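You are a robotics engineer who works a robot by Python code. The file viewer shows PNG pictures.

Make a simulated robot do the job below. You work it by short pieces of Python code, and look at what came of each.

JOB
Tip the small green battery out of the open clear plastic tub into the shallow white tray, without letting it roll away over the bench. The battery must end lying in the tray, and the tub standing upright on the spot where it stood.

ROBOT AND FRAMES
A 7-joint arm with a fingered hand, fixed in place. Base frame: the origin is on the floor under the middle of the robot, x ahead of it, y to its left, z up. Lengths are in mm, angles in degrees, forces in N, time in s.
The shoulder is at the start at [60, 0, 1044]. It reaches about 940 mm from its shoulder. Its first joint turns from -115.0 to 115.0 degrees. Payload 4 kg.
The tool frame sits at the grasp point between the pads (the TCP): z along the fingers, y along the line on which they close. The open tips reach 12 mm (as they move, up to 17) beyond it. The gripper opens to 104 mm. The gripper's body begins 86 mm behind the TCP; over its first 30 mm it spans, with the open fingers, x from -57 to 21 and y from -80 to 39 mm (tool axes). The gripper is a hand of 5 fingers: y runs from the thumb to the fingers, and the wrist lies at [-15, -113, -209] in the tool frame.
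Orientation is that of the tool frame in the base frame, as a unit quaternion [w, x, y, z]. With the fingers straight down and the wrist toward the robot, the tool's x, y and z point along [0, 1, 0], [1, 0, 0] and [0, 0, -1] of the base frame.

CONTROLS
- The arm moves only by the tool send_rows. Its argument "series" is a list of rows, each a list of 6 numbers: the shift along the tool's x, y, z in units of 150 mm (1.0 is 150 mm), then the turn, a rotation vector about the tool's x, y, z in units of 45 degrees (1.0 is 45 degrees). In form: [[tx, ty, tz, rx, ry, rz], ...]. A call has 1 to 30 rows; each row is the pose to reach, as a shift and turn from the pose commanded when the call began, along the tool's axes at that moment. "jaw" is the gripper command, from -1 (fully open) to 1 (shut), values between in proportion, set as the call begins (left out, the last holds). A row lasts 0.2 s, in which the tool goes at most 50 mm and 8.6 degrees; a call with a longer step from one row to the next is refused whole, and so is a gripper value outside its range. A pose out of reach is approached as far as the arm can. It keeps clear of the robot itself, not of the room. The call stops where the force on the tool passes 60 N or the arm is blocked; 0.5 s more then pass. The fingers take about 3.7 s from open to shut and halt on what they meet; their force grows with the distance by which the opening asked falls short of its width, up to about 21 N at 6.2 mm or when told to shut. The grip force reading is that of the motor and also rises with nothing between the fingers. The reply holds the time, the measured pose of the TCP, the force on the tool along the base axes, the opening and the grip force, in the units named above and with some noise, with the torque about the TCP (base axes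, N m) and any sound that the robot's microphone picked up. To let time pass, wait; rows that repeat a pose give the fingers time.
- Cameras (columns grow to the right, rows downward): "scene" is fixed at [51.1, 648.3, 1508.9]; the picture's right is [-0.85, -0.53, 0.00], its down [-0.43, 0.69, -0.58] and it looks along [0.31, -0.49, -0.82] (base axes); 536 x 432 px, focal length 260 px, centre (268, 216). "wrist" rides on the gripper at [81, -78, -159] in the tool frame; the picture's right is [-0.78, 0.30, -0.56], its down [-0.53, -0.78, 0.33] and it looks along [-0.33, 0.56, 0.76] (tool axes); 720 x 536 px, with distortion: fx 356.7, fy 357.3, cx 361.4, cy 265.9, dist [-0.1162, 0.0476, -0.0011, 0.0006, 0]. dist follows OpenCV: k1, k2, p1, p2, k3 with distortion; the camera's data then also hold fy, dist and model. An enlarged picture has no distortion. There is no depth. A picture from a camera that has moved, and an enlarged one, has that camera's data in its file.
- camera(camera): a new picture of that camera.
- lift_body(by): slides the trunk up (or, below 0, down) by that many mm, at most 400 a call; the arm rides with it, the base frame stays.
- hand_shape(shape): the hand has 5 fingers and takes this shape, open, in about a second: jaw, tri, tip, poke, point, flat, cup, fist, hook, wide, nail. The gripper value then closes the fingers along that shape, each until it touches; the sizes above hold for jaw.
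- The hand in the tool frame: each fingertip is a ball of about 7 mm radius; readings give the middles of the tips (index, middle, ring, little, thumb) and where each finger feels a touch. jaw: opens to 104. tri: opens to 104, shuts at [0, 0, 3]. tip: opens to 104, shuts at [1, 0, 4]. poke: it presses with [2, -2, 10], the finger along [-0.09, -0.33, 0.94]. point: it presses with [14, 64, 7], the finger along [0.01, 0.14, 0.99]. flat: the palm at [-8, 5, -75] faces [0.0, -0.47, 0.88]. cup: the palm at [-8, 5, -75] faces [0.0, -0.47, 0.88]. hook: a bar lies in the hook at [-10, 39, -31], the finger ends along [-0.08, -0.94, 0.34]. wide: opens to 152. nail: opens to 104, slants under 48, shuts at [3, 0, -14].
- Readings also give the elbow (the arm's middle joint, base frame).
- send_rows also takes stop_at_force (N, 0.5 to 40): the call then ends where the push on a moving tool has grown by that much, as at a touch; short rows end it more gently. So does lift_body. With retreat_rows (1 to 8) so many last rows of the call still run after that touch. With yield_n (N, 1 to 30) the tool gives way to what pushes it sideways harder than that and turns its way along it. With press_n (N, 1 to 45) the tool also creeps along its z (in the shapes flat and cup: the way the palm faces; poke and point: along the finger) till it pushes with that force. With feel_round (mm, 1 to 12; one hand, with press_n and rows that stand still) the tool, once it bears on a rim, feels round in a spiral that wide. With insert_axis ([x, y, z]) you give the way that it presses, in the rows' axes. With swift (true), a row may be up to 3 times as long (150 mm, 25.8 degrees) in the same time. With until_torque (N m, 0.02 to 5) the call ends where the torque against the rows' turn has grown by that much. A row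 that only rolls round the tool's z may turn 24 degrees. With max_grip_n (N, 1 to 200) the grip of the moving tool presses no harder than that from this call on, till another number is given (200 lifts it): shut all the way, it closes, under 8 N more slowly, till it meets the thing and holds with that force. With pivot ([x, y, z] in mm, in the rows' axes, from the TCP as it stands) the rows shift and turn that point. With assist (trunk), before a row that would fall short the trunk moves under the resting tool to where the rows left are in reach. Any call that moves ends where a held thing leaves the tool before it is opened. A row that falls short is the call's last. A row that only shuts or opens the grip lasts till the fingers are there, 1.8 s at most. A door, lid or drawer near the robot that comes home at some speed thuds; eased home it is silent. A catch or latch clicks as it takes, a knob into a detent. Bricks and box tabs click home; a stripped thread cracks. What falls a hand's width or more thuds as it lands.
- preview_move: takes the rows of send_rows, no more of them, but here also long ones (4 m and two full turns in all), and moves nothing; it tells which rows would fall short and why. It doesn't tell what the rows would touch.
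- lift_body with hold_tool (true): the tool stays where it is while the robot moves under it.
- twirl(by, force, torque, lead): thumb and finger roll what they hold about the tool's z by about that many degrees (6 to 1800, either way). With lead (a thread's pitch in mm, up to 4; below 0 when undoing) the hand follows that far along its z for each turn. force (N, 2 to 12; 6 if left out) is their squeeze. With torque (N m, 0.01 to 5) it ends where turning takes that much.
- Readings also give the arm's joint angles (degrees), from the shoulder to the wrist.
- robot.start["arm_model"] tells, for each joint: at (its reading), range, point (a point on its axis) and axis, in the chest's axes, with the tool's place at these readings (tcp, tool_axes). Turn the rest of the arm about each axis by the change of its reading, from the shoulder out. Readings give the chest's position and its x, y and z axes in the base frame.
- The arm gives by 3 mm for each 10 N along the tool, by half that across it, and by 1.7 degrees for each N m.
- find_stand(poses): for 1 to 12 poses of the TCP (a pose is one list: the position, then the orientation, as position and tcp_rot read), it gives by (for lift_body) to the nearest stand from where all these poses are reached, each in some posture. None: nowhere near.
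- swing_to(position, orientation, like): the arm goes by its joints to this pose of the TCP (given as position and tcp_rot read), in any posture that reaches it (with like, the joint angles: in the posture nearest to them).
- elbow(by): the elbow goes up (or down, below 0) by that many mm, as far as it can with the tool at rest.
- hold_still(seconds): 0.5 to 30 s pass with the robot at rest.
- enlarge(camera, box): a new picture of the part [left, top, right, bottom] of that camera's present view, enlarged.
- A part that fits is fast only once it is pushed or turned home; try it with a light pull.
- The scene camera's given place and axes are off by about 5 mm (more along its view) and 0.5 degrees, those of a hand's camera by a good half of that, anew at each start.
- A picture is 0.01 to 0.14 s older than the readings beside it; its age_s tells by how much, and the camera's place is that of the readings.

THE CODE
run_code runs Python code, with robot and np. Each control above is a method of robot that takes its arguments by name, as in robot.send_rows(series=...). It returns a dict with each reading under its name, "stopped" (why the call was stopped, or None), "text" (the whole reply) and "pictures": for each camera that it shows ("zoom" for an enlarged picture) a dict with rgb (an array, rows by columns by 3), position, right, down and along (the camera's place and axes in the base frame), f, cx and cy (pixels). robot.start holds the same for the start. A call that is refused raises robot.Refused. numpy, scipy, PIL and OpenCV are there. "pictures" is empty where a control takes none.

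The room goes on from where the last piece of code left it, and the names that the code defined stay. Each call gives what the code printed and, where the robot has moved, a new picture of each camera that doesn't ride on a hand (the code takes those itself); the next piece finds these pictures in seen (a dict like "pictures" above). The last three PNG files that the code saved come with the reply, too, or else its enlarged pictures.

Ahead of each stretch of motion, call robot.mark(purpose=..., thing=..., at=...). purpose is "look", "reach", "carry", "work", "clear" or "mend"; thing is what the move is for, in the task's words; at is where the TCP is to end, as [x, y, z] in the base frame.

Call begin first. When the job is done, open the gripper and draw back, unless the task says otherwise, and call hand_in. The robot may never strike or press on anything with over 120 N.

Request:
begin()

```text
The code runs in /workdir/runs/start0.
time_s: 0.0
position: [478.0, 232.0, 1074.9]
tcp_rot: [0.001, 0.707, 0.707, 0.0]
wrist_force: [-0.6, 0.1, 0.1]
moment: [0.0, 0.05, 0.0]
finger_gap: 103.6
finger_force: 0.0
shape: jaw
fingertips: [[6.3, 58.0, 2.6], [-10.9, 59.3, 4.4], [-27.8, 58.0, 0.2], [-42.7, 56.9, -18.7], [0.2, -58.7, 1.8]]
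joint angles: [-2.7, 7.8, 36.0, 101.5, 143.2, -46.9, -123.1]
elbow: [105.5, 2.0, 1389.7]
trunk travel left (down, up): [-624.0, 366.0]
chest position: [2.2, 1.3, 1044.5]
chest axes: [[1.0, 0.0, -0.0009], [0.0, 1.0, -0.0011], [0.0009, 0.0011, 1.0]]
at 0 s; pictures: scene
```

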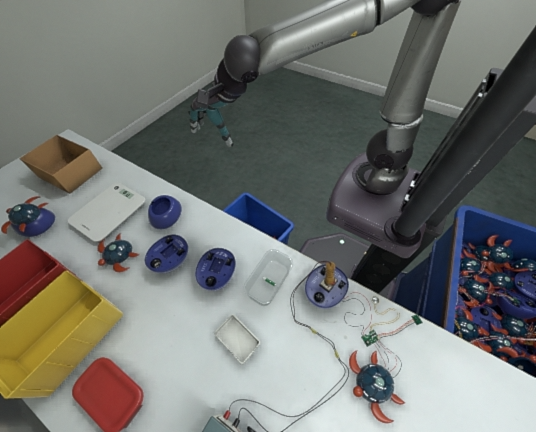

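```python
from PIL import Image
import json
print({k:v for k,v in robot.start.items() if k not in ('pictures','text')})
s=robot.start['pictures']['scene']
print({k:v for k,v in s.items() if k!='rgb'})
z=robot.enlarge(camera='scene',box=[200,230,330,375])
print({k:v for k,v in z['pictures']['zoom'].items() if k!='rgb'}, z['pictures']['zoom']['rgb'].shape)
Image.fromarray(z['pictures']['zoom']['rgb']).save('z1.png')
z2=robot.enlarge(camera='scene',box=[232,240,310,312])
Image.fromarray(z2['pictures']['zoom']['rgb']).save('z2.png')
w=robot.camera(camera='wrist')
print({k:v for k,v in w['pictures']['wrist'].items() if k!='rgb'})
Image.fromarray(w['pictures']['wrist']['rgb']).save('w0.png')
```

```text
{'stopped': None, 'time_s': 0.0, 'position': [478.0, 232.0, 1074.9], 'tcp_rot': [0.001, 0.707, 0.707, 0.0], 'wrist_force': [-0.6, 0.1, 0.1], 'moment': [0.0, 0.05, 0.0], 'finger_gap': 103.6, 'finger_force': 0.0, 'shape': 'jaw', 'fingertips': [[6.3, 58.0, 2.6], [-10.9, 59.3, 4.4], [-27.8, 58.0, 0.2], [-42.7, 56.9, -18.7], [0.2, -58.7, 1.8]], 'joint angles': [-2.7, 7.8, 36.0, 101.5, 143.2, -46.9, -123.1], 'elbow': [105.5, 2.0, 1389.7], 'trunk travel left (down, up)': [-624.0, 366.0], 'chest position': [2.2, 1.3, 1044.5], 'chest axes': [[1.0, 0.0, -0.0009], [0.0, 1.0, -0.0011], [0.0009, 0.0011, 1.0]], 'arm_model': {'at': [-2.69, 7.84, 36.04, 101.5, 143.21, -46.89, -123.12], 'range': [[-112.0, 112.0], [-18.0, 155.0], [-147.0, 147.0], [2.0, 152.0], [-164.0, 164.0], [-115.0, 115.0], [-172.0, 172.0]], 'point': [[59.2, -1.1, -99.8], [59.1, -1.2, 0.2], [73.3, -0.6, 104.2], [106.5, 0.7, 346.9], [188.2, 69.2, 312.9], [362.0, 214.8, 240.4], [404.2, 214.9, 184.6]], 'axis': [[0.0009, 0.0011, -1.0], [-0.047, 0.9989, 0.0011], [0.1354, 0.0053, 0.9908], [-0.6203, 0.7802, 0.0806], [0.7301, 0.6119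, -0.3043], [0.6685, -0.547, 0.5039], [0.6025, 0.001, -0.7981]], 'slides': [False, False, False, False, False, False, False], 'tcp': [475.7, 230.1, 31.3], 'tool_axes': [[0.0, 1.0, 0.0013], [1.0, 0.0, 0.0009], [0.0009, 0.0013, -1.0]]}}
{'position': array([  51.1,  648.3, 1508.9]), 'right': array([-0.8476, -0.5306,  0.    ]), 'down': array([-0.434 ,  0.6932, -0.5755]), 'along': array([ 0.3054, -0.4878, -0.8178]), 'f': 260.4, 'cx': 268.0, 'cy': 216.0, 'age_s': 0.049}
{'position': array([  51.1,  648.3, 1508.9]), 'right': array([-0.8476, -0.5306,  0.    ]), 'down': array([-0.434 ,  0.6932, -0.5755]), 'along': array([ 0.3054, -0.4878, -0.8178]), 'f': 775.7, 'cx': 276.9, 'cy': -41.7, 'age_s': 0.049} (432, 536, 3)
{'position': array([ 399. ,  313.2, 1233.6]), 'right': array([ 0.2959, -0.7756,  0.5575]), 'down': array([-0.7773, -0.5348, -0.3315]), 'along': array([ 0.5552, -0.3353, -0.7611]), 'f': 356.7, 'cx': 361.4, 'cy': 265.9, 'fy': 357.3, 'dist': array([-0.1162,  0.0476, -0.0011,  0.0006,  0.    ]), 'model': 'radial', 'age_s': 0.028}
at 0 s; pictures: z1.png, z2.png, w0.png
```

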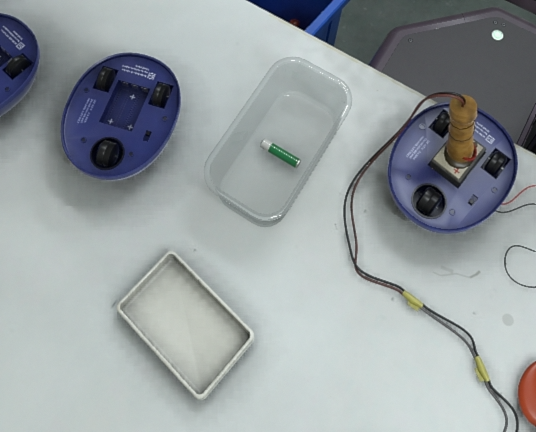

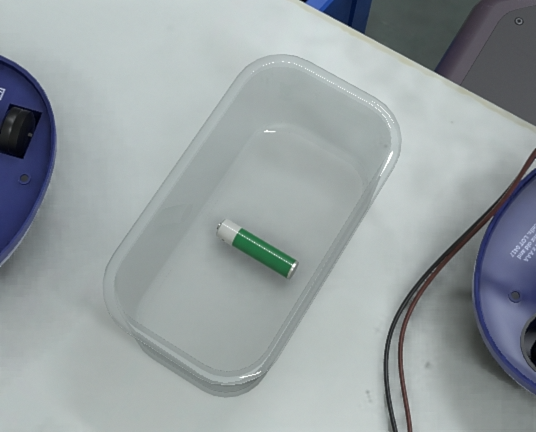

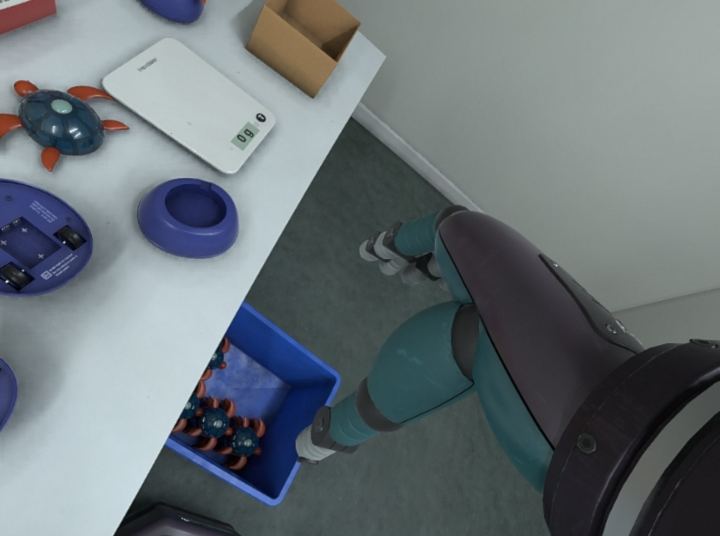

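```python
import cv2
W0=w['pictures']['wrist']; Z1=z['pictures']['zoom']; Z2=z2['pictures']['zoom']; S0=s
def ray(p,u,v):
    if 'dist' in p and p.get('dist') is not None:
        K=np.array([[p['f'],0,p['cx']],[0,p.get('fy',p['f']),p['cy']],[0,0,1]])
        x,y=cv2.undistortPointsIter(np.array([[[u,v]]],float),K,np.array(p['dist'],float),None,None,(3,100,1e-10))[0,0]
    else:
        x=(u-p['cx'])/p['f']; y=(v-p['cy'])/p['f']
    d=np.array(p['along'])+x*np.array(p['right'])+y*np.array(p['down'])
    return np.array(p['position'],float), d/np.linalg.norm(d)
def onz(p,u,v,z):
    o,d=ray(p,u,v); return o+d*(z-o[2])/d[2]
def tri(*obs):
    A=np.zeros((3,3));b=np.zeros(3);rs=[]
    for p,u,v in obs:
        o,d=ray(p,u,v);M=np.eye(3)-np.outer(d,d);A+=M;b+=M@o;rs.append((o,M))
    X=np.linalg.solve(A,b)
    return X,[round(float(np.linalg.norm(M@(X-o))),1) for o,M in rs]
def proj(p,X):
    X=np.atleast_2d(X)-np.array(p['position'])
    c=np.stack([X@np.array(p['right']),X@np.array(p['down']),X@np.array(p['along'])],1)
    x=c[:,0]/c[:,2];y=c[:,1]/c[:,2]
    if 'dist' in p and p.get('dist') is not None:
        k1,k2,p1,p2,k3=p['dist'];r=x*x+y*y;g=1+k1*r+k2*r*r+k3*r**3
        x,y=x*g+2*p1*x*y+p2*(r+2*x*x),y*g+p1*(r+2*y*y)+2*p2*x*y
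    return np.stack([p['cx']+p['f']*x,p['cy']+p.get('fy',p['f'])*y],1)
def zoom(cam,box,name=None,scale=1):
    p=robot.enlarge(camera=cam,box=box)['pictures']['zoom']
    if name:
        im=Image.fromarray(p['rgb'])
        if scale!=1: im=im.resize((int(im.width*scale),int(im.height*scale)),Image.LANCZOS)
        im.save(name)
    return p
np.set_printoptions(precision=1,suppress=True)
ZA=zoom('scene',[50,120,190,250],'a.png')
ZB=zoom('wrist',[90,0,400,270],'b.png')
ZT=zoom('scene',[200,305,280,372],'c.png')
for p in (ZA,ZB,ZT,Z2): print({k:v for k,v in p.items() if k!='rgb'})
```

```text
{'position': array([  51.1,  648.3, 1508.9]), 'right': array([-0.8, -0.5,  0. ]), 'down': array([-0.4,  0.7, -0.6]), 'along': array([ 0.3, -0.5, -0.8]), 'f': 865.2, 'cx': 759.8, 'cy': 319.0, 'age_s': 0.049}
{'position': array([ 399. ,  313.2, 1233.6]), 'right': array([ 0.3, -0.8,  0.6]), 'down': array([-0.8, -0.5, -0.3]), 'along': array([ 0.6, -0.3, -0.8]), 'f': 665.5, 'cx': 594.5, 'cy': 531.3, 'age_s': 0.028}
{'position': array([  51.1,  648.3, 1508.9]), 'right': array([-0.8, -0.5,  0. ]), 'down': array([-0.4,  0.7, -0.6]), 'along': array([ 0.3, -0.5, -0.8]), 'f': 1678.8, 'cx': 448.5, 'cy': -573.9, 'age_s': 0.049}
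{'position': array([  51.1,  648.3, 1508.9]), 'right': array([-0.8, -0.5,  0. ]), 'down': array([-0.4,  0.7, -0.6]), 'along': array([ 0.3, -0.5, -0.8]), 'f': 1562.2, 'cx': 250.0, 'cy': -144.0, 'age_s': 0.049}
at 0 s; pictures: a.png, b.png, c.png
```

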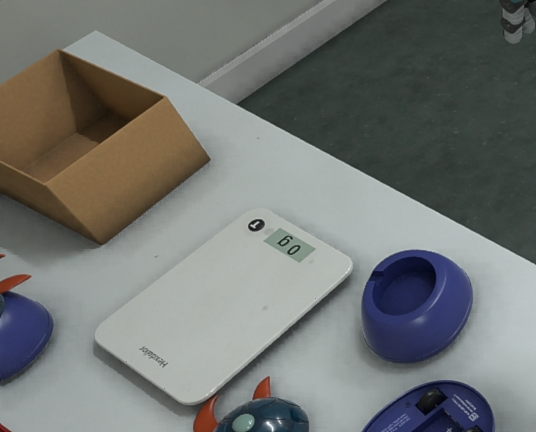

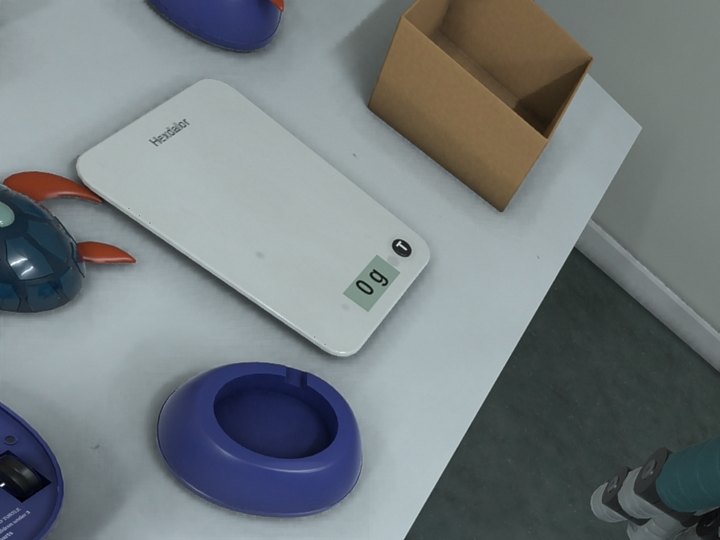

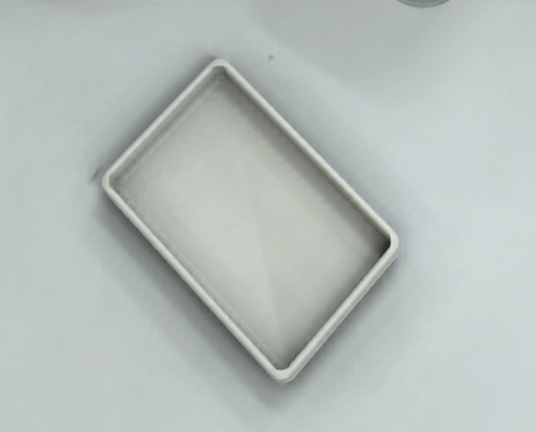

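```python
for n,a,b in [('corner',(97,31),(642,127)),('box1',(210,159),(502,212)),('box2',(101,245),(368,107)),('speck',(157,256.5),(355,155.5)),('T',(256,225.5),(401.5,247.5)),('spot',(265,308),(260,255)),('boxtop',(165,97),(548,139))]:
    print(n,tri((ZA,*a),(ZB,*b)))
for H in (780,800,820,850):
    print(H,'bat',onz(Z2,219,228,H+6),onz(Z2,295,270,H+6),np.linalg.norm(onz(Z2,219,228,H+6)-onz(Z2,295,270,H+6)))
    print(' tray',[onz(ZT,*p,H+20) for p in [(220,57),(402,243),(284,385),(100,184)]])
```

```text
corner (array([1465.8,  246.5,  703.8]), [0.8, 0.8])
box1 (array([1086.2,  335.7,  709.6]), [2.0, 2.0])
box2 (array([1063.6,  501.5,  718.7]), [1.9, 1.9])
speck (array([992.2, 477.2, 718.5]), [2.0, 2.0])
T (array([913.1, 388.8, 735.5]), [2.5, 2.5])
spot (array([800. , 465.2, 741.6]), [3.2, 3.2])
boxtop (array([1085.7,  336.8,  815.3]), [0.1, 0.1])
780 bat [216.8 411.9 786. ] [174.8 410.4 786. ] 42.08577300569637
 tray [array([227.7, 542. , 800. ]), array([127.1, 560.6, 800. ]), array([138. , 623.7, 800. ]), array([238.9, 605.7, 800. ])]
800 bat [212.2 418.5 806. ] [171.3 416.9 806. ] 40.92141353673257
 tray [array([222.8, 545. , 820. ]), array([125. , 563.1, 820. ]), array([135.6, 624.3, 820. ]), array([233.6, 606.9, 820. ])]
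820 bat [207.6 425.  826. ] [167.9 423.5 826. ] 39.757054067768784
 tray [array([217.8, 548. , 840. ]), array([122.8, 565.6, 840. ]), array([133.1, 625. , 840. ]), array([228.3, 608.1, 840. ])]
850 bat [200.8 434.8 856. ] [162.8 433.4 856. ] 38.01051486432307
 tray [array([210.3, 552.5, 870. ]), array([119.6, 569.3, 870. ]), array([129.4, 626.1, 870. ]), array([220.3, 609.9, 870. ])]
at 0 s; pictures: none, as the robot has not moved
```

```python
ZH=zoom('scene',[170,30,290,160],'a.png',2)
ZC=zoom('scene',[160,220,400,432],'b.png',2)
# average several for less noise
ims=[zoom('scene',[232,240,310,312])['rgb'].astype(float) for i in range(6)]
m=np.mean(ims,0)
m2=np.clip((m-120)*2.6,0,255).astype(np.uint8)
Image.fromarray(m2).resize((1072,864),Image.LANCZOS).save('c.png')
TUB0=m.copy()
```

```text
at 0 s; pictures: a.png, b.png, c.png
```

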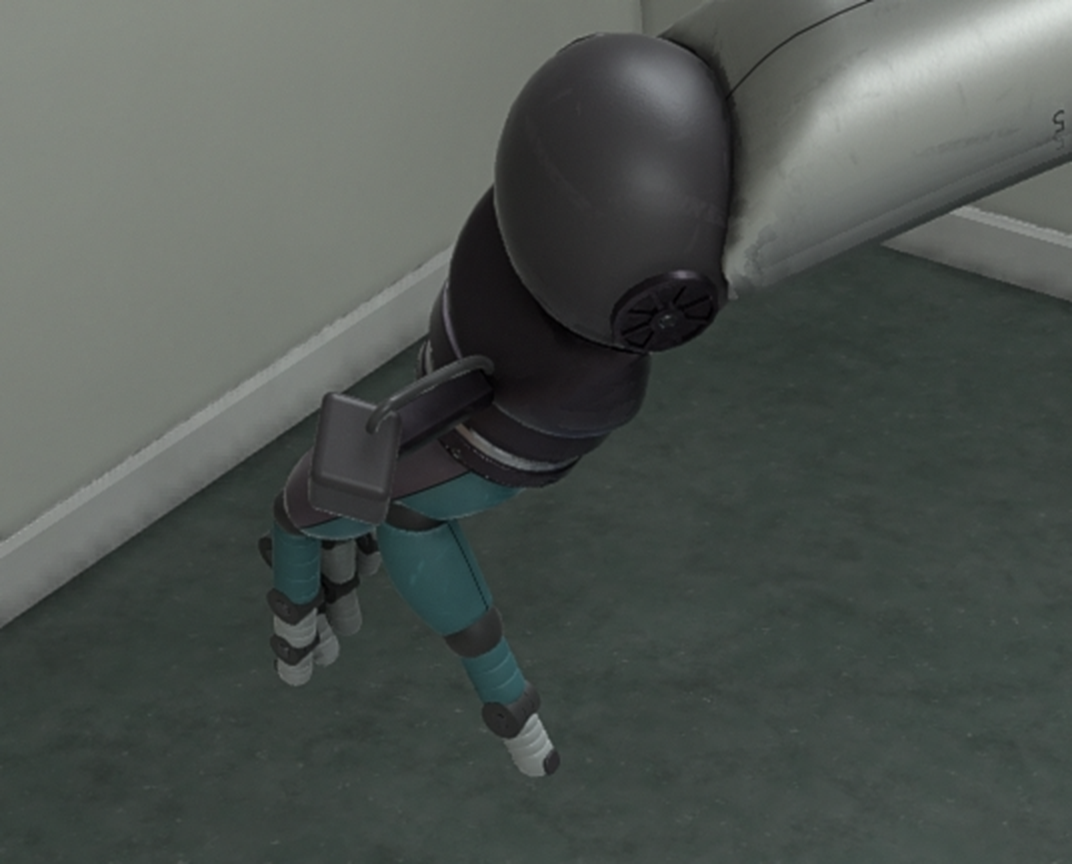

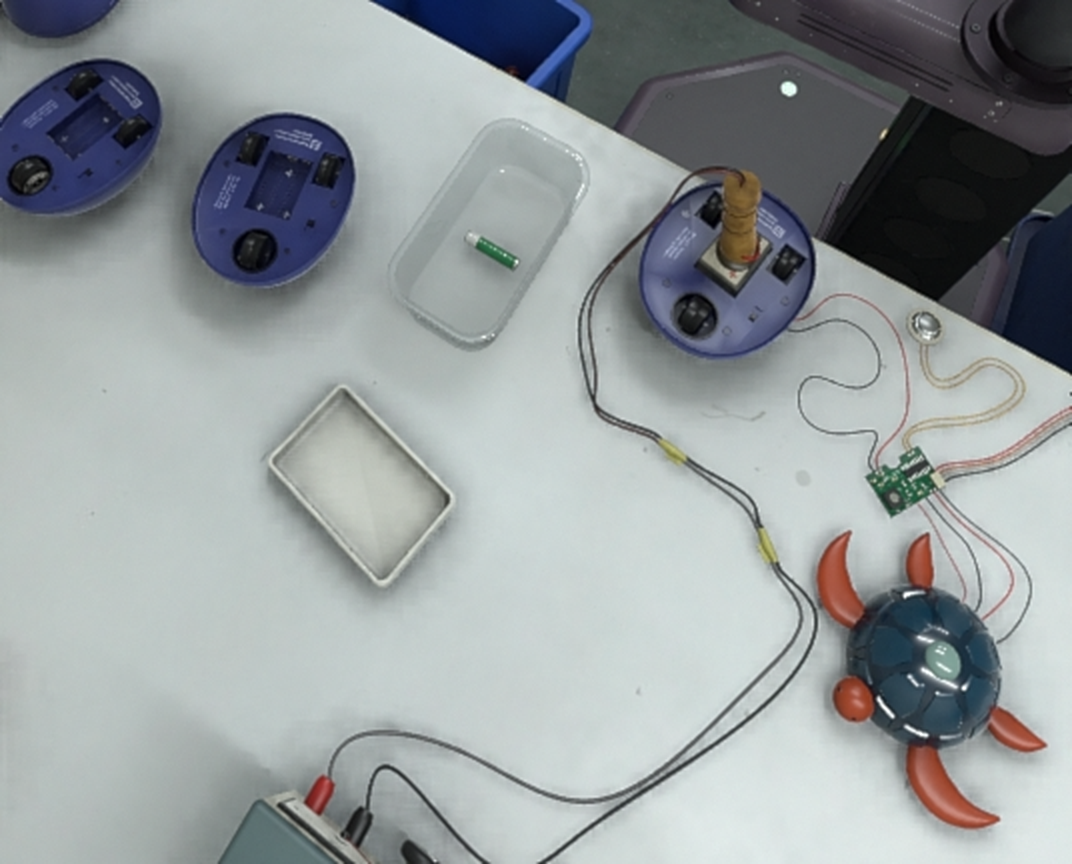

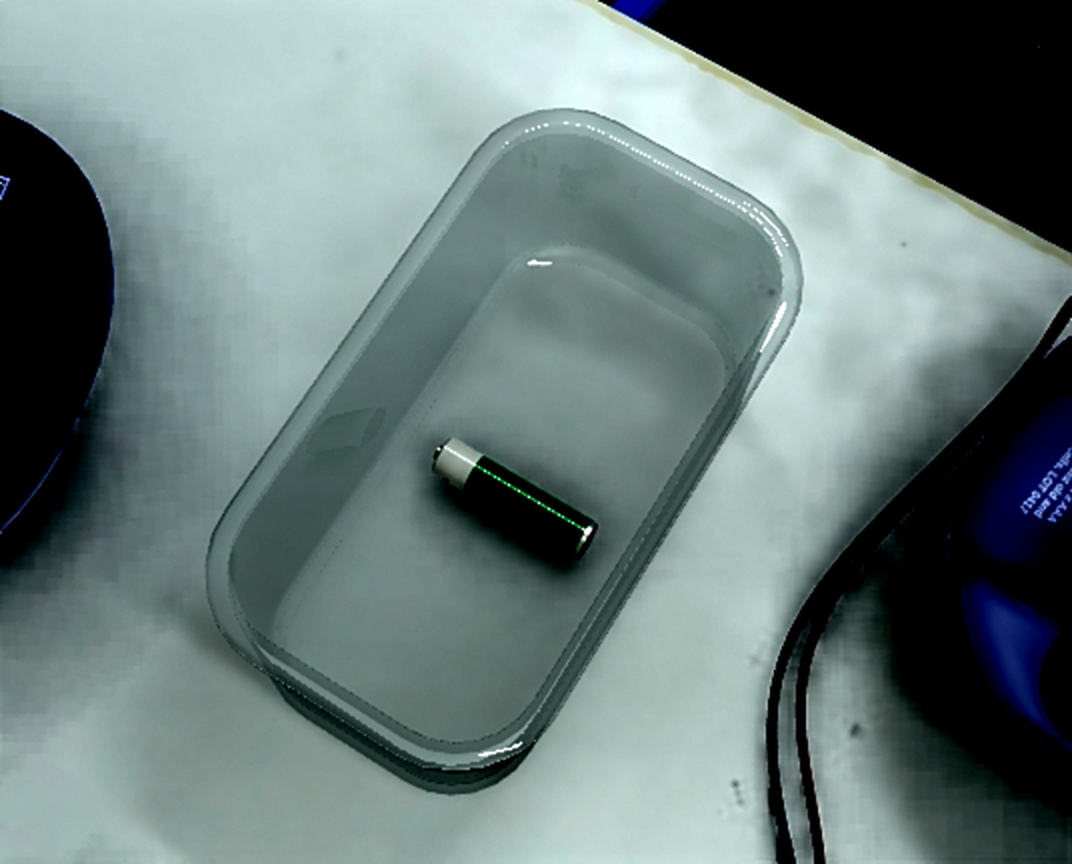

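```python
from scipy.optimize import least_squares
from scipy.spatial.transform import Rotation as Rot
def sdf_rr(P,cx,cy,yaw,W,L,r):
    c,s_=np.cos(yaw),np.sin(yaw)
    d=P[:,:2]-[cx,cy]
    q=np.abs(np.stack([d[:,0]*c+d[:,1]*s_,-d[:,0]*s_+d[:,1]*c],1))-[W/2-r,L/2-r]
    return np.linalg.norm(np.maximum(q,0),axis=1)+np.minimum(q.max(1),0)-r
rimS=np.array([(565,108),(520,116),(485,141),(440,208),(380,299),(300,413),(240,491),(212,540),(206,580),(220,630),(250,662),(330,715),(400,757),(450,770),(500,762),(540,735),(600,645),(680,520),(760,392),(795,325),(802,280),(790,235),(755,198),(690,162),(620,123)])/2-0.25
botS=np.array([(290,704),(340,738),(400,778),(450,794),(490,787),(515,768),(570,247),(610,257),(680,297),(720,328),(515,262),(470,328),(400,433),(330,533),(280,605)])/2-0.25
for H in (720,740):
    def f(x):
        cx,cy,yaw,W,L,r,h,t=x
        a=sdf_rr(np.array([onz(Z2,*p,H+h) for p in rimS]),cx,cy,yaw,W,L,r)
        b=sdf_rr(np.array([onz(Z2,*p,H+2) for p in botS]),cx,cy,yaw,W-2*t,L-2*t,max(r-t*0.6,5))
        return np.r_[a,b]
    r=least_squares(f,[200,400,0,85,150,20,50,8]);print(H,r.x,np.degrees(r.x[2]),r.fun)
H=735
print('edge',onz(ZC,373/2,0,H),onz(ZC,1072/2,375/2,H))
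print('wire',[onz(ZC,u/2,v/2,H) for u,v in [(590,400),(580,330),(600,280)]])
print('shell R',[onz(ZC,u/2,v/2,H+45) for u,v in [(640,270),(660,215),(815,270),(720,357),(735,265)]])
print('probe top',[onz(ZC,742/2,180/2,H+h) for h in (120,140,160,180)])
print('shell L',[onz(ZC,u/2,v/2,H+45) for u,v in [(355,180),(335,240),(255,287),(192,220),(280,113)]])
print('tray',[onz(ZT,*p,H+20) for p in [(220,57),(402,243),(284,385),(100,184)]])
print('psu',[onz(ZC,290/2,793/2,H+h) for h in (60,100,140)])
print('yellow',[onz(S0,122,315,H+h) for h in (60,100,140)],'red',[onz(S0,142,392,H+h) for h in (20,60)])
```

```text
720 [207.5 392.2   0.   93.3 168.1  27.7  60.1  10. ] 0.09738503060298025 [ 0.6  0.9  0.5 -0.3 -1.1 -1.   0.2  0.1  0.1  0.2 -0.1  0.2 -0.2 -0.4
 -0.3 -0.3  0.1  0.8  1.1 -0.  -0.7 -0.3 -0.1 -0.1  0.   0.2 -0.1  0.3
 -0.2  0.1 -0.2 -0.   0.3  0.2 -1.   0.7 -0.3 -0.5  0.   0.4]
740 [203.5 398.7   0.   90.9 163.8  27.   58.6   9.7] 0.09738447176559324 [ 0.6  0.8  0.5 -0.3 -1.  -0.9  0.2  0.1  0.1  0.2 -0.1  0.2 -0.2 -0.4
 -0.2 -0.2  0.1  0.8  1.1 -0.  -0.7 -0.3 -0.1 -0.1  0.   0.2 -0.1  0.3
 -0.2  0.1 -0.2 -0.   0.3  0.2 -1.   0.7 -0.3 -0.5  0.   0.4]
edge [416. 255. 735.] [-190.8  254.1  735. ]
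wire [array([ 90.3, 450.1, 735. ]), array([119.9, 411.3, 735. ]), array([125.4, 371. , 735. ])]
shell R [array([100.6, 365.8, 780. ]), array([107.2, 321.3, 780. ]), array([ -4.1, 300.2, 780. ]), array([ 27.2, 390.8, 780. ]), array([ 45.3, 326.8, 780. ])]
probe top [array([ 66.2, 303.8, 855. ]), array([ 65.8, 314.3, 875. ]), array([ 65.3, 324.8, 895. ]), array([ 64.9, 335.4, 915. ])]
shell L [array([311.7, 416.8, 780. ]), array([296.3, 462.2, 780. ]), array([323.1, 519.5, 780. ]), array([393.5, 505.1, 780. ]), array([394.1, 402.2, 780. ])]
tray [array([239. , 535.2, 755. ]), array([131.9, 555. , 755. ]), array([143.5, 622.1, 755. ]), array([250.8, 603. , 755. ])]
psu [array([125.9, 727.5, 795. ]), array([121.7, 723.1, 835. ]), array([117.5, 718.6, 875. ])]
yellow [array([475.1, 698.7, 795. ]), array([451.3, 695.9, 835. ]), array([427.6, 693.1, 875. ])] red [array([314.9, 796.6, 755. ]), array([300.9, 788.8, 795. ])]
at 0 s; pictures: none, as the robot has not moved
```

```python
ZH=zoom('scene',[180,95,245,155],'a.png',2)
ZW=zoom('wrist',[280,190,520,480],'b.png',1.5)
def Rq(q): return Rot.from_quat([q[1],q[2],q[3],q[0]]).as_matrix()
def qR(R):
    q=Rot.from_matrix(R).as_quat(); return [float(q[3]),float(q[0]),float(q[1]),float(q[2])]
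P0=np.array(robot.start['position']);R0=Rq(robot.start['tcp_rot'])
tips=np.array(robot.start['fingertips'])@R0.T+P0
print(proj(ZH,tips)*2, proj(ZW,tips)*1.5)
```

```text
[[306.5 447.9]
 [363.3 406.3]
 [421.7 343.8]
 [457.3 217.8]
 [825.7 640.9]] [[467.3 151.6]
 [518.3 189.4]
 [579.  224.8]
 [678.2 236.5]
 [307.8 684.5]]
at 0 s; pictures: a.png, b.png
```

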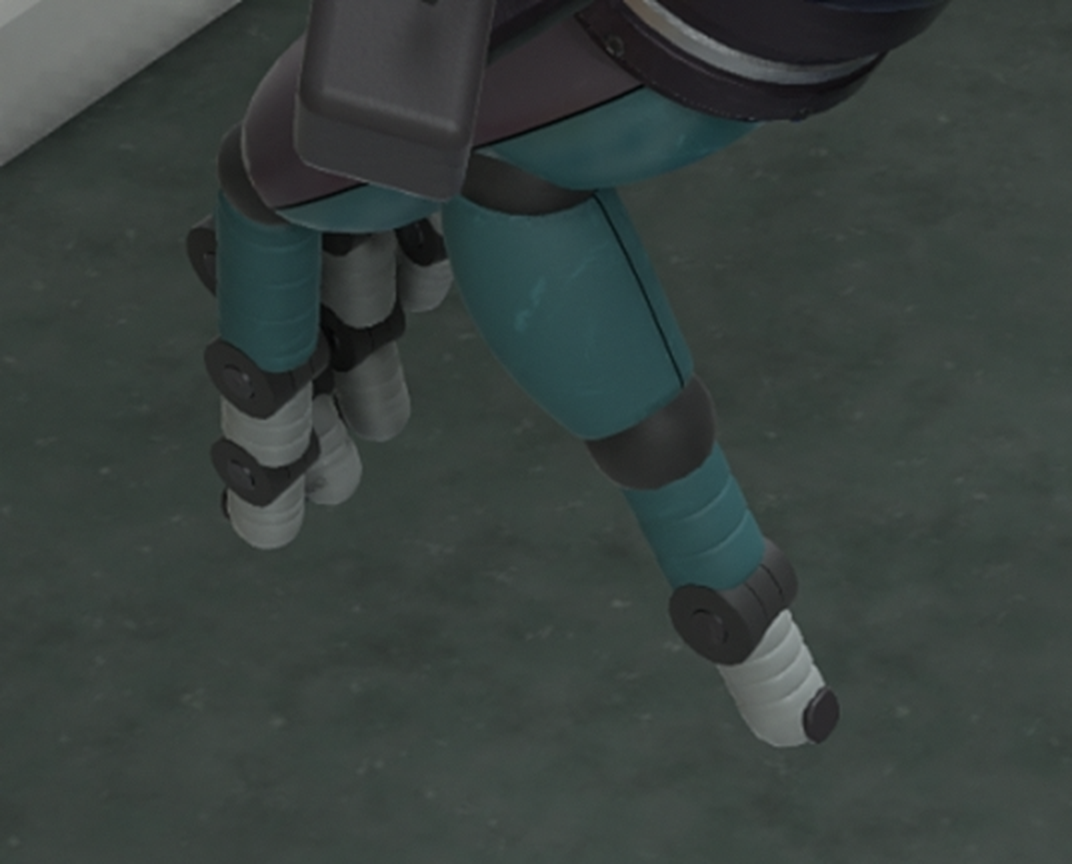

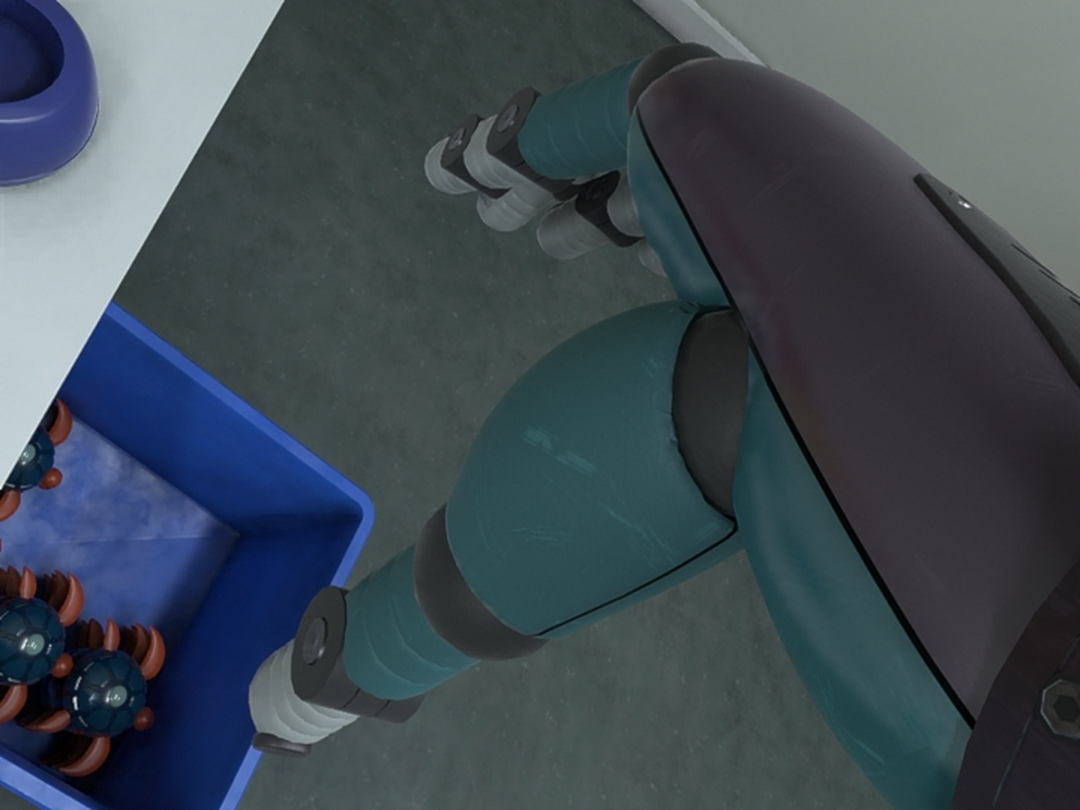

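```python
def handpt(a,b):
    X,e=tri((ZH,(a[0]+41)/2,(a[1]-61)/2),(ZW,(b[0]+15)/1.5,(b[1]-13)/1.5)); return (X-P0)@R0,e
for n,a,b in [('thumb tip',(783,700),(293,698)),('thumb IP hub',(706,626),(314,640)),('thumb IP ctr',(735,601),(358,665)),('thumb MCP',(650,425),(497,578)),('idx tip',(266,511),(452,166)),('idx DIP hub',(240,474),(456,140)),('idx PIP hub',(237,380),(508,119)),('idx MCP',(272,170),(685,98))]:
    print(n,handpt(a,b))
AM=robot.start['arm_model']
chest=np.array(robot.start['chest position']);CA=np.array(robot.start['chest axes']).T
def fk(q,dz=0):
    T=np.eye(4);pts=[]
    for i in range(7):
        a=np.array(AM['axis'][i]);a=a/np.linalg.norm(a);p=np.array(AM['point'][i])
        pts.append(T[:3,:3]@p+T[:3,3])
        R=Rot.from_rotvec(a*np.radians(q[i]-AM['at'][i])).as_matrix()
        M=np.eye(4);M[:3,:3]=R;M[:3,3]=p-R@p;T=T@M
    P=T[:3,:3]@np.array(AM['tcp'])+T[:3,3];R=T[:3,:3]@np.array(AM['tool_axes']).T
    c=chest+[0,0,dz]
    return CA@P+c,CA@R,np.array(pts)@CA.T+c
lo,hi=np.array(AM['range']).T
def ik(P,R,q0,dz=0,wt=0.02):
    def f(q):
        p,r,_=fk(q,dz);return np.r_[p-P,300*Rot.from_matrix(r@R.T).as_rotvec(),wt*(q-q0)]
    r=least_squares(f,np.clip(q0,lo+.1,hi-.1),bounds=(lo,hi));return r.x,np.linalg.norm(r.fun[:6])
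def rot(ax,deg):
    a=np.array({'x':[1,0,0],'y':[0,1,0],'z':[0,0,1]}[ax] if isinstance(ax,str) else ax,float)
    return Rot.from_rotvec(a/np.linalg.norm(a)*np.radians(deg)).as_matrix()
RA=np.array([[0,1,0],[1,0,0],[0,0,-1.]]).T; RB=rot('z',180)@RA
q0=np.array(robot.start['joint angles'])
from scipy.spatial.transform import Slerp
def follow(poses,q,dz=0,show=1):
    for i,(P,R) in enumerate(poses):
        q,e=ik(P,R,q,dz)
        if i%show==0 or i==len(poses)-1: print(P,q,round(e,1),'elb',fk(q,dz)[2][3],'wr',fk(q,dz)[2][5])
    return q
for nm,yaw in (('A',0),('B',180),('B-',-180)):
    print(nm)
    Pg=np.array([205,390,780.])
    ps=[(P0+(Pg-P0)*t,rot('x',-30*t)@rot('z',yaw*t)@RA) for t in np.linspace(0,1,21)]
    q=follow(ps,q0,0,5)
    Pp=np.array([195,610,840.])
    ps=[(Pg+(Pp-Pg)*min(1,t*3),rot('z',-10*t)@rot('x',-30+105*t)@rot('z',yaw)@RA) for t in np.linspace(0,1,13)]
    q=follow(ps,q,0,2)
```

```text
thumb tip (array([  0.7, -58.9,   0.9]), [0.1, 0.1])
thumb IP hub (array([ 11. , -52.9, -19.5]), [0.3, 0.3])
thumb IP ctr (array([  2.9, -53.4, -19.8]), [0.6, 0.6])
thumb MCP (array([  5. , -42.2, -52.2]), [0.6, 0.6])
idx tip (array([ 5.9, 58.4,  3.5]), [0.1, 0.1])
idx DIP hub (array([ 14.1,  52.8, -11.5]), [0.4, 0.4])
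idx PIP hub (array([ 15.7,  44.9, -34.6]), [0.6, 0.6])
idx MCP (array([  8. ,  32.1, -74.9]), [0.3, 0.3])
A
[ 478.   232.  1074.9] [  -2.8    7.9   36.   101.5  143.1  -46.9 -123. ] 0.0 elb [ 109.6    2.5 1391.2] wr [ 364.5  217.  1284.1]
[ 409.8  271.5 1001.2] [-17.   13.5  37.9 109.5 125.8 -54.1 -98.4] 0.0 elb [ 139.5   24.1 1384.9] wr [ 296.3  283.9 1210.6]
[341.5 311.  927.5] [-33.6  26.2  37.6 110.7 116.3 -66.1 -79.3] 0.0 elb [ 189.9   85.5 1358.7] wr [ 228.   350.6 1133.5]
[273.2 350.5 853.7] [-49.4  42.3  35.4 104.6 113.9 -76.9 -67.9] 0.0 elb [ 214.4  178.8 1303.6] wr [ 159.8  416.7 1052.8]
[205. 390. 780.] [-63.   59.1  33.2  91.5 115.2 -85.5 -63.9] 0.0 elb [ 197.6  267.5 1224.5] wr [ 91.5 481.6 968.8]
[205. 390. 780.] [-63.   59.1  33.2  91.5 115.2 -85.5 -63.9] 0.0 elb [ 197.6  267.5 1224.5] wr [ 91.5 481.6 968.8]
[200. 500. 810.] [-65.6  58.4  34.8  80.3 112.6 -80.8 -59.9] 0.0 elb [ 184.5  271.6 1227.9] wr [  87.5  533.9 1017.6]
[195. 610. 840.] [-70.   61.1  34.5  67.  108.1 -75.  -54.2] 0.0 elb [ 166.1  288.  1213.7] wr [  79.8  583.4 1047.2]
[195. 610. 840.] [-68.4  55.3  31.7  82.4  96.6 -61.7 -28.7] 0.0 elb [ 167.4  267.5 1243.8] wr [  73.8  526.3 1027.6]
[195. 610. 840.] [-69.4  53.9  28.1  93.2  77.  -57.    2.6] 0.0 elb [ 160.7  264.6 1251. ] wr [ 65.4 478.1 990.7]
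[195. 610. 840.] [-71.   57.7  25.6  98.7  56.8 -64.6  31.9] 0.0 elb [ 157.6  279.7 1231.7] wr [ 56.  443.8 939.8]
[195. 610. 840.] [-73.7  65.2  22.6  98.3  43.9 -78.6  53.1] 0.0 elb [ 150.7  305.  1191.2] wr [ 47.5 426.8 879.7]
B
[ 478.   232.  1074.9] [  -2.8    7.9   36.   101.5  143.1  -46.9 -123. ] 0.0 elb [ 109.6    2.5 1391.2] wr [ 364.5  217.  1284.1]
[ 409.8  271.5 1001.2] [  13.3   11.7   55.5  112.3  158.3  -30.3 -172. ] 0.0 elb [ 130.1  -16.1 1387.4] wr [ 340.1  208.7 1220.5]
[341.5 311.  927.5] [  11.    92.4  112.   109.    91.9  -89.8 -172. ] 0.3 elb [ 404.6  -66.2 1030.2] wr [ 356.2  255.6 1158.9]
[273.2 350.5 853.7] [ -16.   114.2  124.4  109.5   90.8 -115.  -172. ] 133.5 elb [368.1  88.4 901.4] wr [ 263.7  341.7 1119.1]
[205. 390. 780.] [ -31.1  122.   123.2  107.4  106.  -115.  -172. ] 269.4 elb [315.5 153.3 859.4] wr [ 178.2  397.  1069.6]
[205. 390. 780.] [ -31.1  122.   123.2  107.4  106.  -115.  -172. ] 269.4 elb [315.5 153.3 859.4] wr [ 178.2  397.  1069.6]
[200. 500. 810.] [ -41.   117.1  131.7  106.2   91.  -115.  -172. ] 312.5 elb [296.3 204.8 885.5] wr [ 142.5  403.6 1128.9]
[195. 610. 840.] [ -54.6   71.6   37.    44.     1.9   75.8 -108.7] 0.0 elb [ 253.6  270.8 1154.9] wr [ 308.1  600.2 1049.7]
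[195. 610. 840.] [ -43.4   65.4   43.9   66.3    4.    51.3 -121.5] 0.0 elb [ 292.4  218.8 1190.3] wr [ 302.3  534.2 1039. ]
[195. 610. 840.] [ -31.6   67.8   54.6   81.7    4.1   30.3 -137. ] 0.0 elb [ 337.1  170.2 1176.8] wr [ 293.5  474.7 1009.9]
[195. 610. 840.] [ -20.7   80.3   66.6   91.7   -2.    13.9 -153.5] 0.0 elb [ 384.   121.9 1103.5] wr [282.9 426.9 965.1]
[195. 610. 840.] [ -12.7  100.6   76.7   96.1  -13.8    6.5 -170.6] 0.0 elb [396.8  76.  980.3] wr [272.4 395.1 908.6]
B-
[ 478.   232.  1074.9] [  -2.8    7.9   36.   101.5  143.1  -46.9 -123. ] 0.0 elb [ 109.6    2.5 1391.2] wr [ 364.5  217.  1284.1]
[ 409.8  271.5 1001.2] [-31.3  26.5  31.1  94.5 128.1 -87.  -60.2] 0.0 elb [ 194.9   81.3 1357.7] wr [ 318.9  367.8 1199.6]
[341.5 311.  927.5] [ -46.7   47.6   22.8   77.3  146.3 -109.1  -15.4] 0.0 elb [ 238.4  188.1 1280.7] wr [ 326.5  474.7 1100.2]
[273.2 350.5 853.7] [ -44.8   64.3   31.4   65.9  164.  -110.6   37.6] 0.0 elb [ 285.1  222.4 1196.2] wr [ 342.8  514.5 1012.3]
[205. 390. 780.] [-39.2  73.8  44.7  69.2 164.  -87.6  88.8] 0.0 elb [ 321.5  212.8 1142.3] wr [318.4 507.6 953.8]
[205. 390. 780.] [-39.2  73.8  44.7  69.2 164.  -87.6  88.8] 0.0 elb [ 321.5  212.8 1142.3] wr [318.4 507.6 953.8]
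[200. 500. 810.] [-43.4  74.1  50.8  57.9 164.  -82.7  84.5] 0.0 elb [ 305.8  231.5 1140.3] wr [ 315.1  556.6 1011.1]
[195. 610. 840.] [-49.8  76.4  54.8  44.1 163.8 -76.7  78.1] 0.0 elb [ 280.8  259.8 1127. ] wr [ 308.   600.1 1049.8]
[195. 610. 840.] [-37.4  72.6  60.2  66.3 162.7 -52.4  70.1] 0.0 elb [ 326.7  202.8 1149.1] wr [ 302.2  534.1 1039.1]
[195. 610. 840.] [-27.1  75.4  66.1  81.7 159.4 -31.6  59.9] 0.0 elb [ 362.8  154.4 1132.8] wr [ 293.4  474.6 1009.9]
[195. 610. 840.] [-18.8  85.3  72.1  91.7 152.8 -15.3  47.2] 0.0 elb [ 391.5  112.3 1073.2] wr [282.8 426.9 965.1]
[195. 610. 840.] [-12.1 103.5  79.3  96.1 142.2  -7.8  30.9] 0.0 elb [394.   71.5 963.1] wr [272.3 395.  908.7]
at 0 s; pictures: none, as the robot has not moved
```

```python
CMD=[np.array([478.,232.,1075.]),RA.copy()]
def rows(poses,base=None):
    P,R=base or CMD
    return [[float(v) for v in np.r_[R.T@(p-P)/150,np.degrees(Rot.from_matrix(R.T@r).as_rotvec())/45]] for p,r in poses]
TH=25;DL=6
Rg=rot('z',DL)@rot('x',-TH)@RB
Pg=np.array([205,415,780.])
ps=[(P0+(np.array([215,420,930])-P0)*t,rot('z',-174*t)@RA@rot('y',0)) for t in np.linspace(0,1,7)[1:]]
ps+=[(Pg-Rg[:,2]*70,Rg),(Pg,Rg),(Pg+[0,0,70],Rg)]
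Pp=np.array([195,610,865.])
ps+=[(Pp,rot('z',-10)@rot('x',a)@Rg) for a in (30,50,70,85,100,115)]
print(robot.preview_move(series=rows(ps))['text'])
print(robot.find_stand(poses=[list(map(float,p))+qR(r) for p,r in ps[5:]])['text'])
for dz in (0,100):
    print(dz);follow(ps,q0,dz)
```

```text
would fall short: row 10 (row 10: joint 5, 6 at its end (1 is at the shoulder); short by 174.0 mm and 305.0 degrees; another posture of the arm reaches the last pose; with assist the robot looks for a place from which the rows are in reach)
fingertips at the last pose, as now bent (base frame): [[138.0, 625.0, 854.0], [136.0, 626.0, 870.0], [134.0, 623.0, 887.0], [130.0, 604.0, 902.0], [251.0, 599.0, 871.0]]
by: 0.0
0
[ 434.2  263.3 1050.8] [-20.4  15.1  33.9  98.1 131.7 -71.1 -80.8] 0.0 elb [ 146.7   31.8 1382.5] wr [ 327.6  305.2 1260. ]
[ 390.3  294.7 1026.6] [-33.6  25.4  30.4  89.1 136.8 -91.9 -50.5] 0.0 elb [ 186.5   83.3 1360.6] wr [ 317.4  382.9 1235.9]
[ 346.5  326.  1002.5] [ -41.4   34.5   26.6   79.4  149.9 -103.9  -22.8] 0.0 elb [ 210.   131.2 1333. ] wr [ 325.5  438.5 1211.7]
[302.7 357.3 978.3] [ -40.9   41.7   30.5   73.5  164.  -106.9    7.9] 0.0 elb [ 237.4  152.5 1305.8] wr [ 338.9  465.9 1187.6]
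[258.8 388.7 954.1] [-27.8  52.9  56.3  74.4 164.  -99.8  47.6] 0.0 elb [ 308.   130.3 1255.9] wr [ 343.1  466.  1163.4]
[215. 420. 930.] [-21.6  57.8  66.4  82.1 164.  -80.4  77.4] 0.0 elb [ 336.7  109.2 1231. ] wr [ 326.2  446.7 1139.3]
[201.9 444.4 843.4] [-42.9  73.4  54.   59.2 159.4 -97.3  89. ] 0.0 elb [ 307.   228.3 1144.8] wr [ 304.1  557.7 1026.8]
[205. 415. 780.] [-39.6  77.   51.6  65.6 156.5 -89.8  86.5] 0.0 elb [ 323.8  217.6 1123.6] wr [307.2 528.3 963.4]
[205. 415. 850.] [-38.2  70.2  54.6  67.3 159.8 -94.6  89.1] 0.0 elb [ 320.1  203.6 1163.3] wr [ 307.2  528.3 1033.4]
[195. 610. 865.] [-48.9  74.2  58.8  46.  158.2 -76.7  83.5] 0.0 elb [ 282.4  254.  1139.9] wr [ 296.7  598.6 1080.4]
[195. 610. 865.] [-35.6  70.   64.3  70.6 154.3 -49.7  76.8] 0.0 elb [ 328.5  191.8 1164.4] wr [ 283.8  525.7 1069.7]
[195. 610. 865.] [-25.4  72.5  68.7  87.2 147.8 -25.9  68.2] 0.0 elb [ 362.7  143.2 1150.1] wr [ 272.4  460.7 1034.2]
[195. 610. 865.] [-19.4  79.2  71.2  95.3 140.9 -10.9  59.6] 0.0 elb [ 385.4  114.6 1110.1] wr [265.6 422.1 993.9]
[195. 610. 865.] [-14.1  92.4  75.3  99.2 130.7  -2.   48.3] 0.0 elb [ 400.3   85.6 1029.8] wr [260.8 395.1 944.8]
[195. 610. 865.] [-16.2  90.7  64.2  98.7  89.7  22.3  81.4] 0.0 elb [ 397.4   97.5 1040.3] wr [258.4 381.4 890.2]
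100
[ 434.2  263.3 1050.8] [-26.   23.2  27.9 106.  123.5 -61.3 -67.1] 0.0 elb [ 185.4   60.8 1466.2] wr [ 327.6  305.2 1260. ]
[ 390.3  294.7 1026.6] [-37.5  33.2  25.2  95.7 134.1 -80.4 -41.7] 0.0 elb [ 213.3  116.6 1437.6] wr [ 317.4  382.9 1235.9]
[ 346.5  326.  1002.5] [-43.6  42.1  22.8  84.9 148.9 -91.5 -18.1] 0.0 elb [ 231.1  162.  1404.3] wr [ 325.5  438.5 1211.7]
[302.7 357.3 978.3] [-44.5  48.8  23.7  78.  164.  -94.3   7. ] 0.0 elb [ 248.9  184.6 1375.3] wr [ 338.9  465.9 1187.6]
[258.8 388.7 954.1] [-32.4  58.2  45.1  77.8 164.  -88.1  41.9] 0.0 elb [ 312.3  159.4 1329.2] wr [ 343.1  466.  1163.4]
[215. 420. 930.] [-26.   63.3  55.   84.2 164.  -70.   70.3] 0.0 elb [ 342.4  137.2 1301.7] wr [ 326.2  446.7 1139.3]
[201.9 444.4 843.4] [-47.   81.1  44.6  55.5 160.8 -90.1  82.1] 0.0 elb [ 296.9  253.1 1198.9] wr [ 304.1  557.7 1026.8]
[205. 415. 780.] [-44.9  85.7  42.2  58.7 158.4 -83.7  79.4] 0.0 elb [ 308.6  246.3 1170.6] wr [307.1 528.3 963.4]
[205. 415. 850.] [-42.7  77.6  44.6  64.1 160.7 -86.8  82.2] 0.0 elb [ 312.3  232.1 1219.6] wr [ 307.1  528.3 1033.4]
[195. 610. 865.] [-51.   81.4  51.1  45.1 161.8 -69.2  76.9] 0.0 elb [ 278.7  269.2 1197.2] wr [ 296.7  598.6 1080.4]
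[195. 610. 865.] [-38.6  77.4  56.1  69.3 157.7 -41.7  68.6] 0.0 elb [ 328.2  213.2 1220.8] wr [ 283.8  525.7 1069.7]
[195. 610. 865.] [-28.2  82.   61.6  84.4 150.7 -19.2  57.4] 0.0 elb [ 366.8  163.7 1193.2] wr [ 272.4  460.8 1034.2]
[195. 610. 865.] [-20.9  92.1  66.8  90.6 142.4  -7.6  46.2] 0.0 elb [ 388.   124.7 1131.7] wr [265.6 422.1 993.9]
[195. 610. 865.] [-13.3 110.3  75.3  92.2 131.6  -5.6  30.1] 0.0 elb [ 380.7   75.8 1023.4] wr [260.8 395.1 944.8]
[195. 610. 865.] [ -8.1 135.   89.3  89.1 127.7 -16.6   2.3] 0.0 elb [306.3  34.9 897.2] wr [258.4 381.4 890.3]
at 0 s; pictures: scene
```

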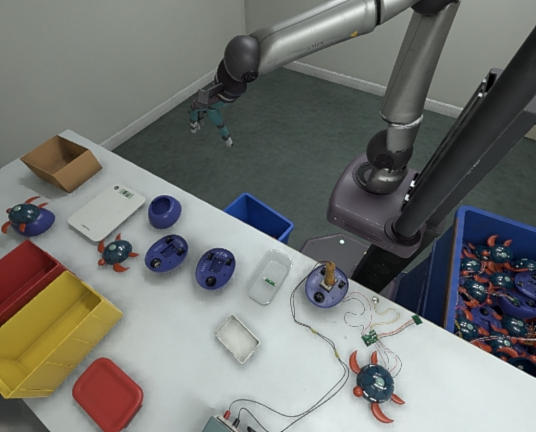

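```python
def rows(poses,base=None):
    P,R=base or CMD;out=[];prev=np.zeros(3)
    for p,r in poses:
        v=Rot.from_matrix(R.T@r).as_rotvec();n=np.linalg.norm(v)
        if n>1e-6:
            v2=v*(n-2*np.pi)/n
            if np.linalg.norm(v2-prev)<np.linalg.norm(v-prev): v=v2
        prev=v
        out.append([float(x) for x in np.r_[R.T@(p-P)/150,np.degrees(v)/45]])
    return out
print(robot.preview_move(series=rows(ps))['text'])
ps2=ps+ps[-2:6:-1]
print(robot.preview_move(series=rows(ps2))['text'])
```

```text
every row is in reach
fingertips at the last pose, as now bent (base frame): [[138.0, 625.0, 854.0], [136.0, 626.0, 870.0], [134.0, 623.0, 887.0], [130.0, 604.0, 902.0], [251.0, 599.0, 871.0]]
every row is in reach
fingertips at the last pose, as now bent (base frame): [[147.0, 402.0, 780.0], [144.0, 416.0, 772.0], [142.0, 433.0, 768.0], [142.0, 455.0, 779.0], [262.0, 420.0, 778.0]]
at 0 s; pictures: scene
```

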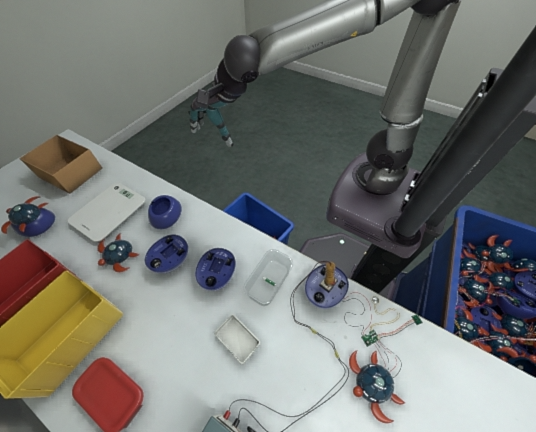

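```python
CT=dict(pos=(np.array(W0['position'])-P0)@R0,R=R0.T@np.stack([W0['right'],W0['down'],W0['along']],1))
def wcam(P,R):
    A=R@CT['R'];d={k:W0[k] for k in ('f','fy','cx','cy','dist')};d.update(position=P+R@CT['pos'],right=A[:,0],down=A[:,1],along=A[:,2]);return d
Ppre=np.array([205,425,885.])
def app(t):
    p=P0+(Ppre-P0)*np.array([1-(1-t)**1.3,1-(1-t)**1.3,t])
    return p, rot('z',DL*t)@rot('x',-TH*t**2.5)@rot('z',-180*t)@RA
tubc=np.array([[159,314,792],[251,314,792],[251,478,792],[159,478,792],[205,396,740]])
trayc=np.array([[239,535,755],[132,555,755],[143,622,755],[251,603,755]])
for t in (0.4,0.5,0.6,0.7,0.8,1):
    c=wcam(*app(t));print(t,c['position'],proj(c,tubc).round().tolist(),proj(c,trayc).round().tolist(),proj(c,[65,320,890]))
print(robot.preview_move(series=rows([app(t) for t in np.linspace(0,1,26)[1:]]))['text'])
```

```text
0.4 [ 393.7  434.6 1153.3] [[362.0, 491.0], [307.0, 433.0], [175.0, 608.0], [254.0, 687.0], [265.0, 526.0]] [[96.0, 715.0], [154.0, 919.0], [-214.0, 1722.0], [-218.0, 1128.0]] [[483.2 574. ]]
0.5 [ 392.   441.5 1132.3] [[378.0, 420.0], [312.0, 383.0], [236.0, 568.0], [328.0, 598.0], [296.0, 478.0]] [[196.0, 656.0], [297.0, 725.0], [220.0, 1005.0], [67.0, 910.0]] [[503.  455.6]]
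0.6 [ 384.8  441.4 1112.7] [[372.0, 360.0], [298.0, 342.0], [276.0, 535.0], [370.0, 532.0], [308.0, 438.0]] [[262.0, 614.0], [370.0, 626.0], [358.0, 769.0], [217.0, 791.0]] [[498.  358.9]]
0.7 [ 370.4  436.9 1095.5] [[351.0, 313.0], [269.0, 316.0], [303.0, 510.0], [394.0, 476.0], [308.0, 407.0]] [[313.0, 581.0], [416.0, 554.0], [431.0, 652.0], [315.0, 716.0]] [[474.  277.2]]
0.8 [ 347.9  431.1 1081.7] [[318.0, 281.0], [232.0, 310.0], [325.0, 492.0], [407.0, 429.0], [303.0, 388.0]] [[356.0, 551.0], [448.0, 492.0], [482.0, 567.0], [390.0, 657.0]] [[433.5 208.8]]
1 [ 284.   427.  1063.3] [[245.0, 269.0], [176.0, 362.0], [378.0, 467.0], [419.0, 354.0], [301.0, 376.0]] [[438.0, 484.0], [489.0, 376.0], [550.0, 416.0], [512.0, 537.0]] [[309.  117.3]]
every row is in reach
fingertips at the last pose, as now bent (base frame): [[147.0, 412.0, 885.0], [144.0, 426.0, 877.0], [142.0, 443.0, 873.0], [142.0, 465.0, 884.0], [262.0, 430.0, 883.0]]
at 0 s; pictures: scene
```

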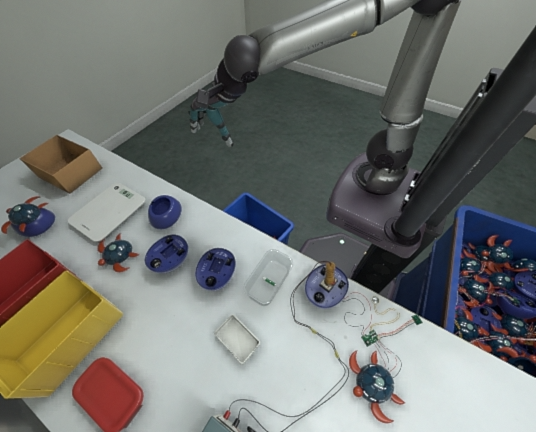

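```python
LOG=[]
def show(r):
    for k in ('stopped','time_s','position','tcp_rot','wrist_force','moment','finger_gap','finger_force','fingertips','joint angles','elbow'):
        print(k,r.get(k))
    for k in r:
        if k not in ('stopped','time_s','position','tcp_rot','wrist_force','moment','finger_gap','finger_force','fingertips','joint angles','elbow','text','pictures','chest axes','shape'): print(k,r[k])
def go(poses,**kw):
    r=robot.send_rows(series=rows(poses),**kw);LOG.append(r)
    if r['stopped'] is None: CMD[0],CMD[1]=np.array(poses[-1][0],float),poses[-1][1].copy()
    else: CMD[0],CMD[1]=np.array(r['position']),Rq(r['tcp_rot'])
    show(r)
    print('err',np.array(r['position'])-poses[-1][0],np.degrees(Rot.from_matrix(Rq(r['tcp_rot'])@poses[-1][1].T).as_rotvec()))
    return r
def ease(n,a=2,b=2):
    v=np.ones(n)
    for i in range(a): v[i]=min(v[i],(i+1)/(a+1))
    for i in range(b): v[-1-i]=min(v[-1-i],(i+1)/(b+1))
    return np.cumsum(v)/v.sum()
def wpic(name,scale=1.5):
    r=robot.camera(camera='wrist');p=r['pictures']['wrist']
    im=Image.fromarray(p['rgb']);im.resize((int(720*scale),int(536*scale)),Image.LANCZOS).save(name);return p
robot.mark(purpose='reach',thing='clear plastic tub',at=[205,415,780])
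r=robot.hand_shape(shape='wide');show(r)
r1=go([app(t) for t in 0.7*ease(18)],jaw=-0.65)
W1=wpic('w1.png')
```

```text
stopped None
time_s 0.9
position [478.1, 231.9, 1074.4]
tcp_rot [0.0, 0.707, 0.707, -0.001]
wrist_force [-0.5, -0.3, 0.0]
moment [0.03, -0.02, 0.01]
finger_gap 150.3
finger_force 0.1
fingertips [[6.2, 81.6, -13.9], [-11.5, 82.4, -12.2], [-28.4, 79.5, -13.8], [-44.7, 75.6, -33.3], [-0.1, -83.6, -13.8]]
joint angles [-2.7, 7.9, 36.0, 101.5, 143.1, -47.0, -123.1]
elbow [105.5, 2.0, 1389.7]
trunk travel left (down, up) [-624.0, 366.0]
chest position [2.2, 1.3, 1044.5]
stopped None
time_s 5.8
position [260.1, 384.0, 941.1]
tcp_rot [0.084, 0.959, -0.271, 0.03]
wrist_force [0.5, -0.4, -0.3]
moment [-0.02, 0.04, 0.0]
finger_gap 124.2
finger_force 0.1
fingertips [[5.6, 69.2, -3.9], [-11.6, 68.3, -2.5], [-27.7, 69.7, -6.5], [-43.0, 66.7, -26.5], [0.0, -69.9, -4.4]]
joint angles [-46.7, 52.0, 33.9, 67.5, 163.9, -112.4, 24.1]
elbow [250.8, 201.1, 1259.3]
joints allow a turn about the tool's z of [150.0, -220.0]
trunk travel left (down, up) [-624.0, 366.0]
chest position [-0.6, 1.5, 1044.1]
err [-2.  -0.7 -0.9] [0.  0.1 0.2]
at 6 s; pictures: scene, w1.png
```

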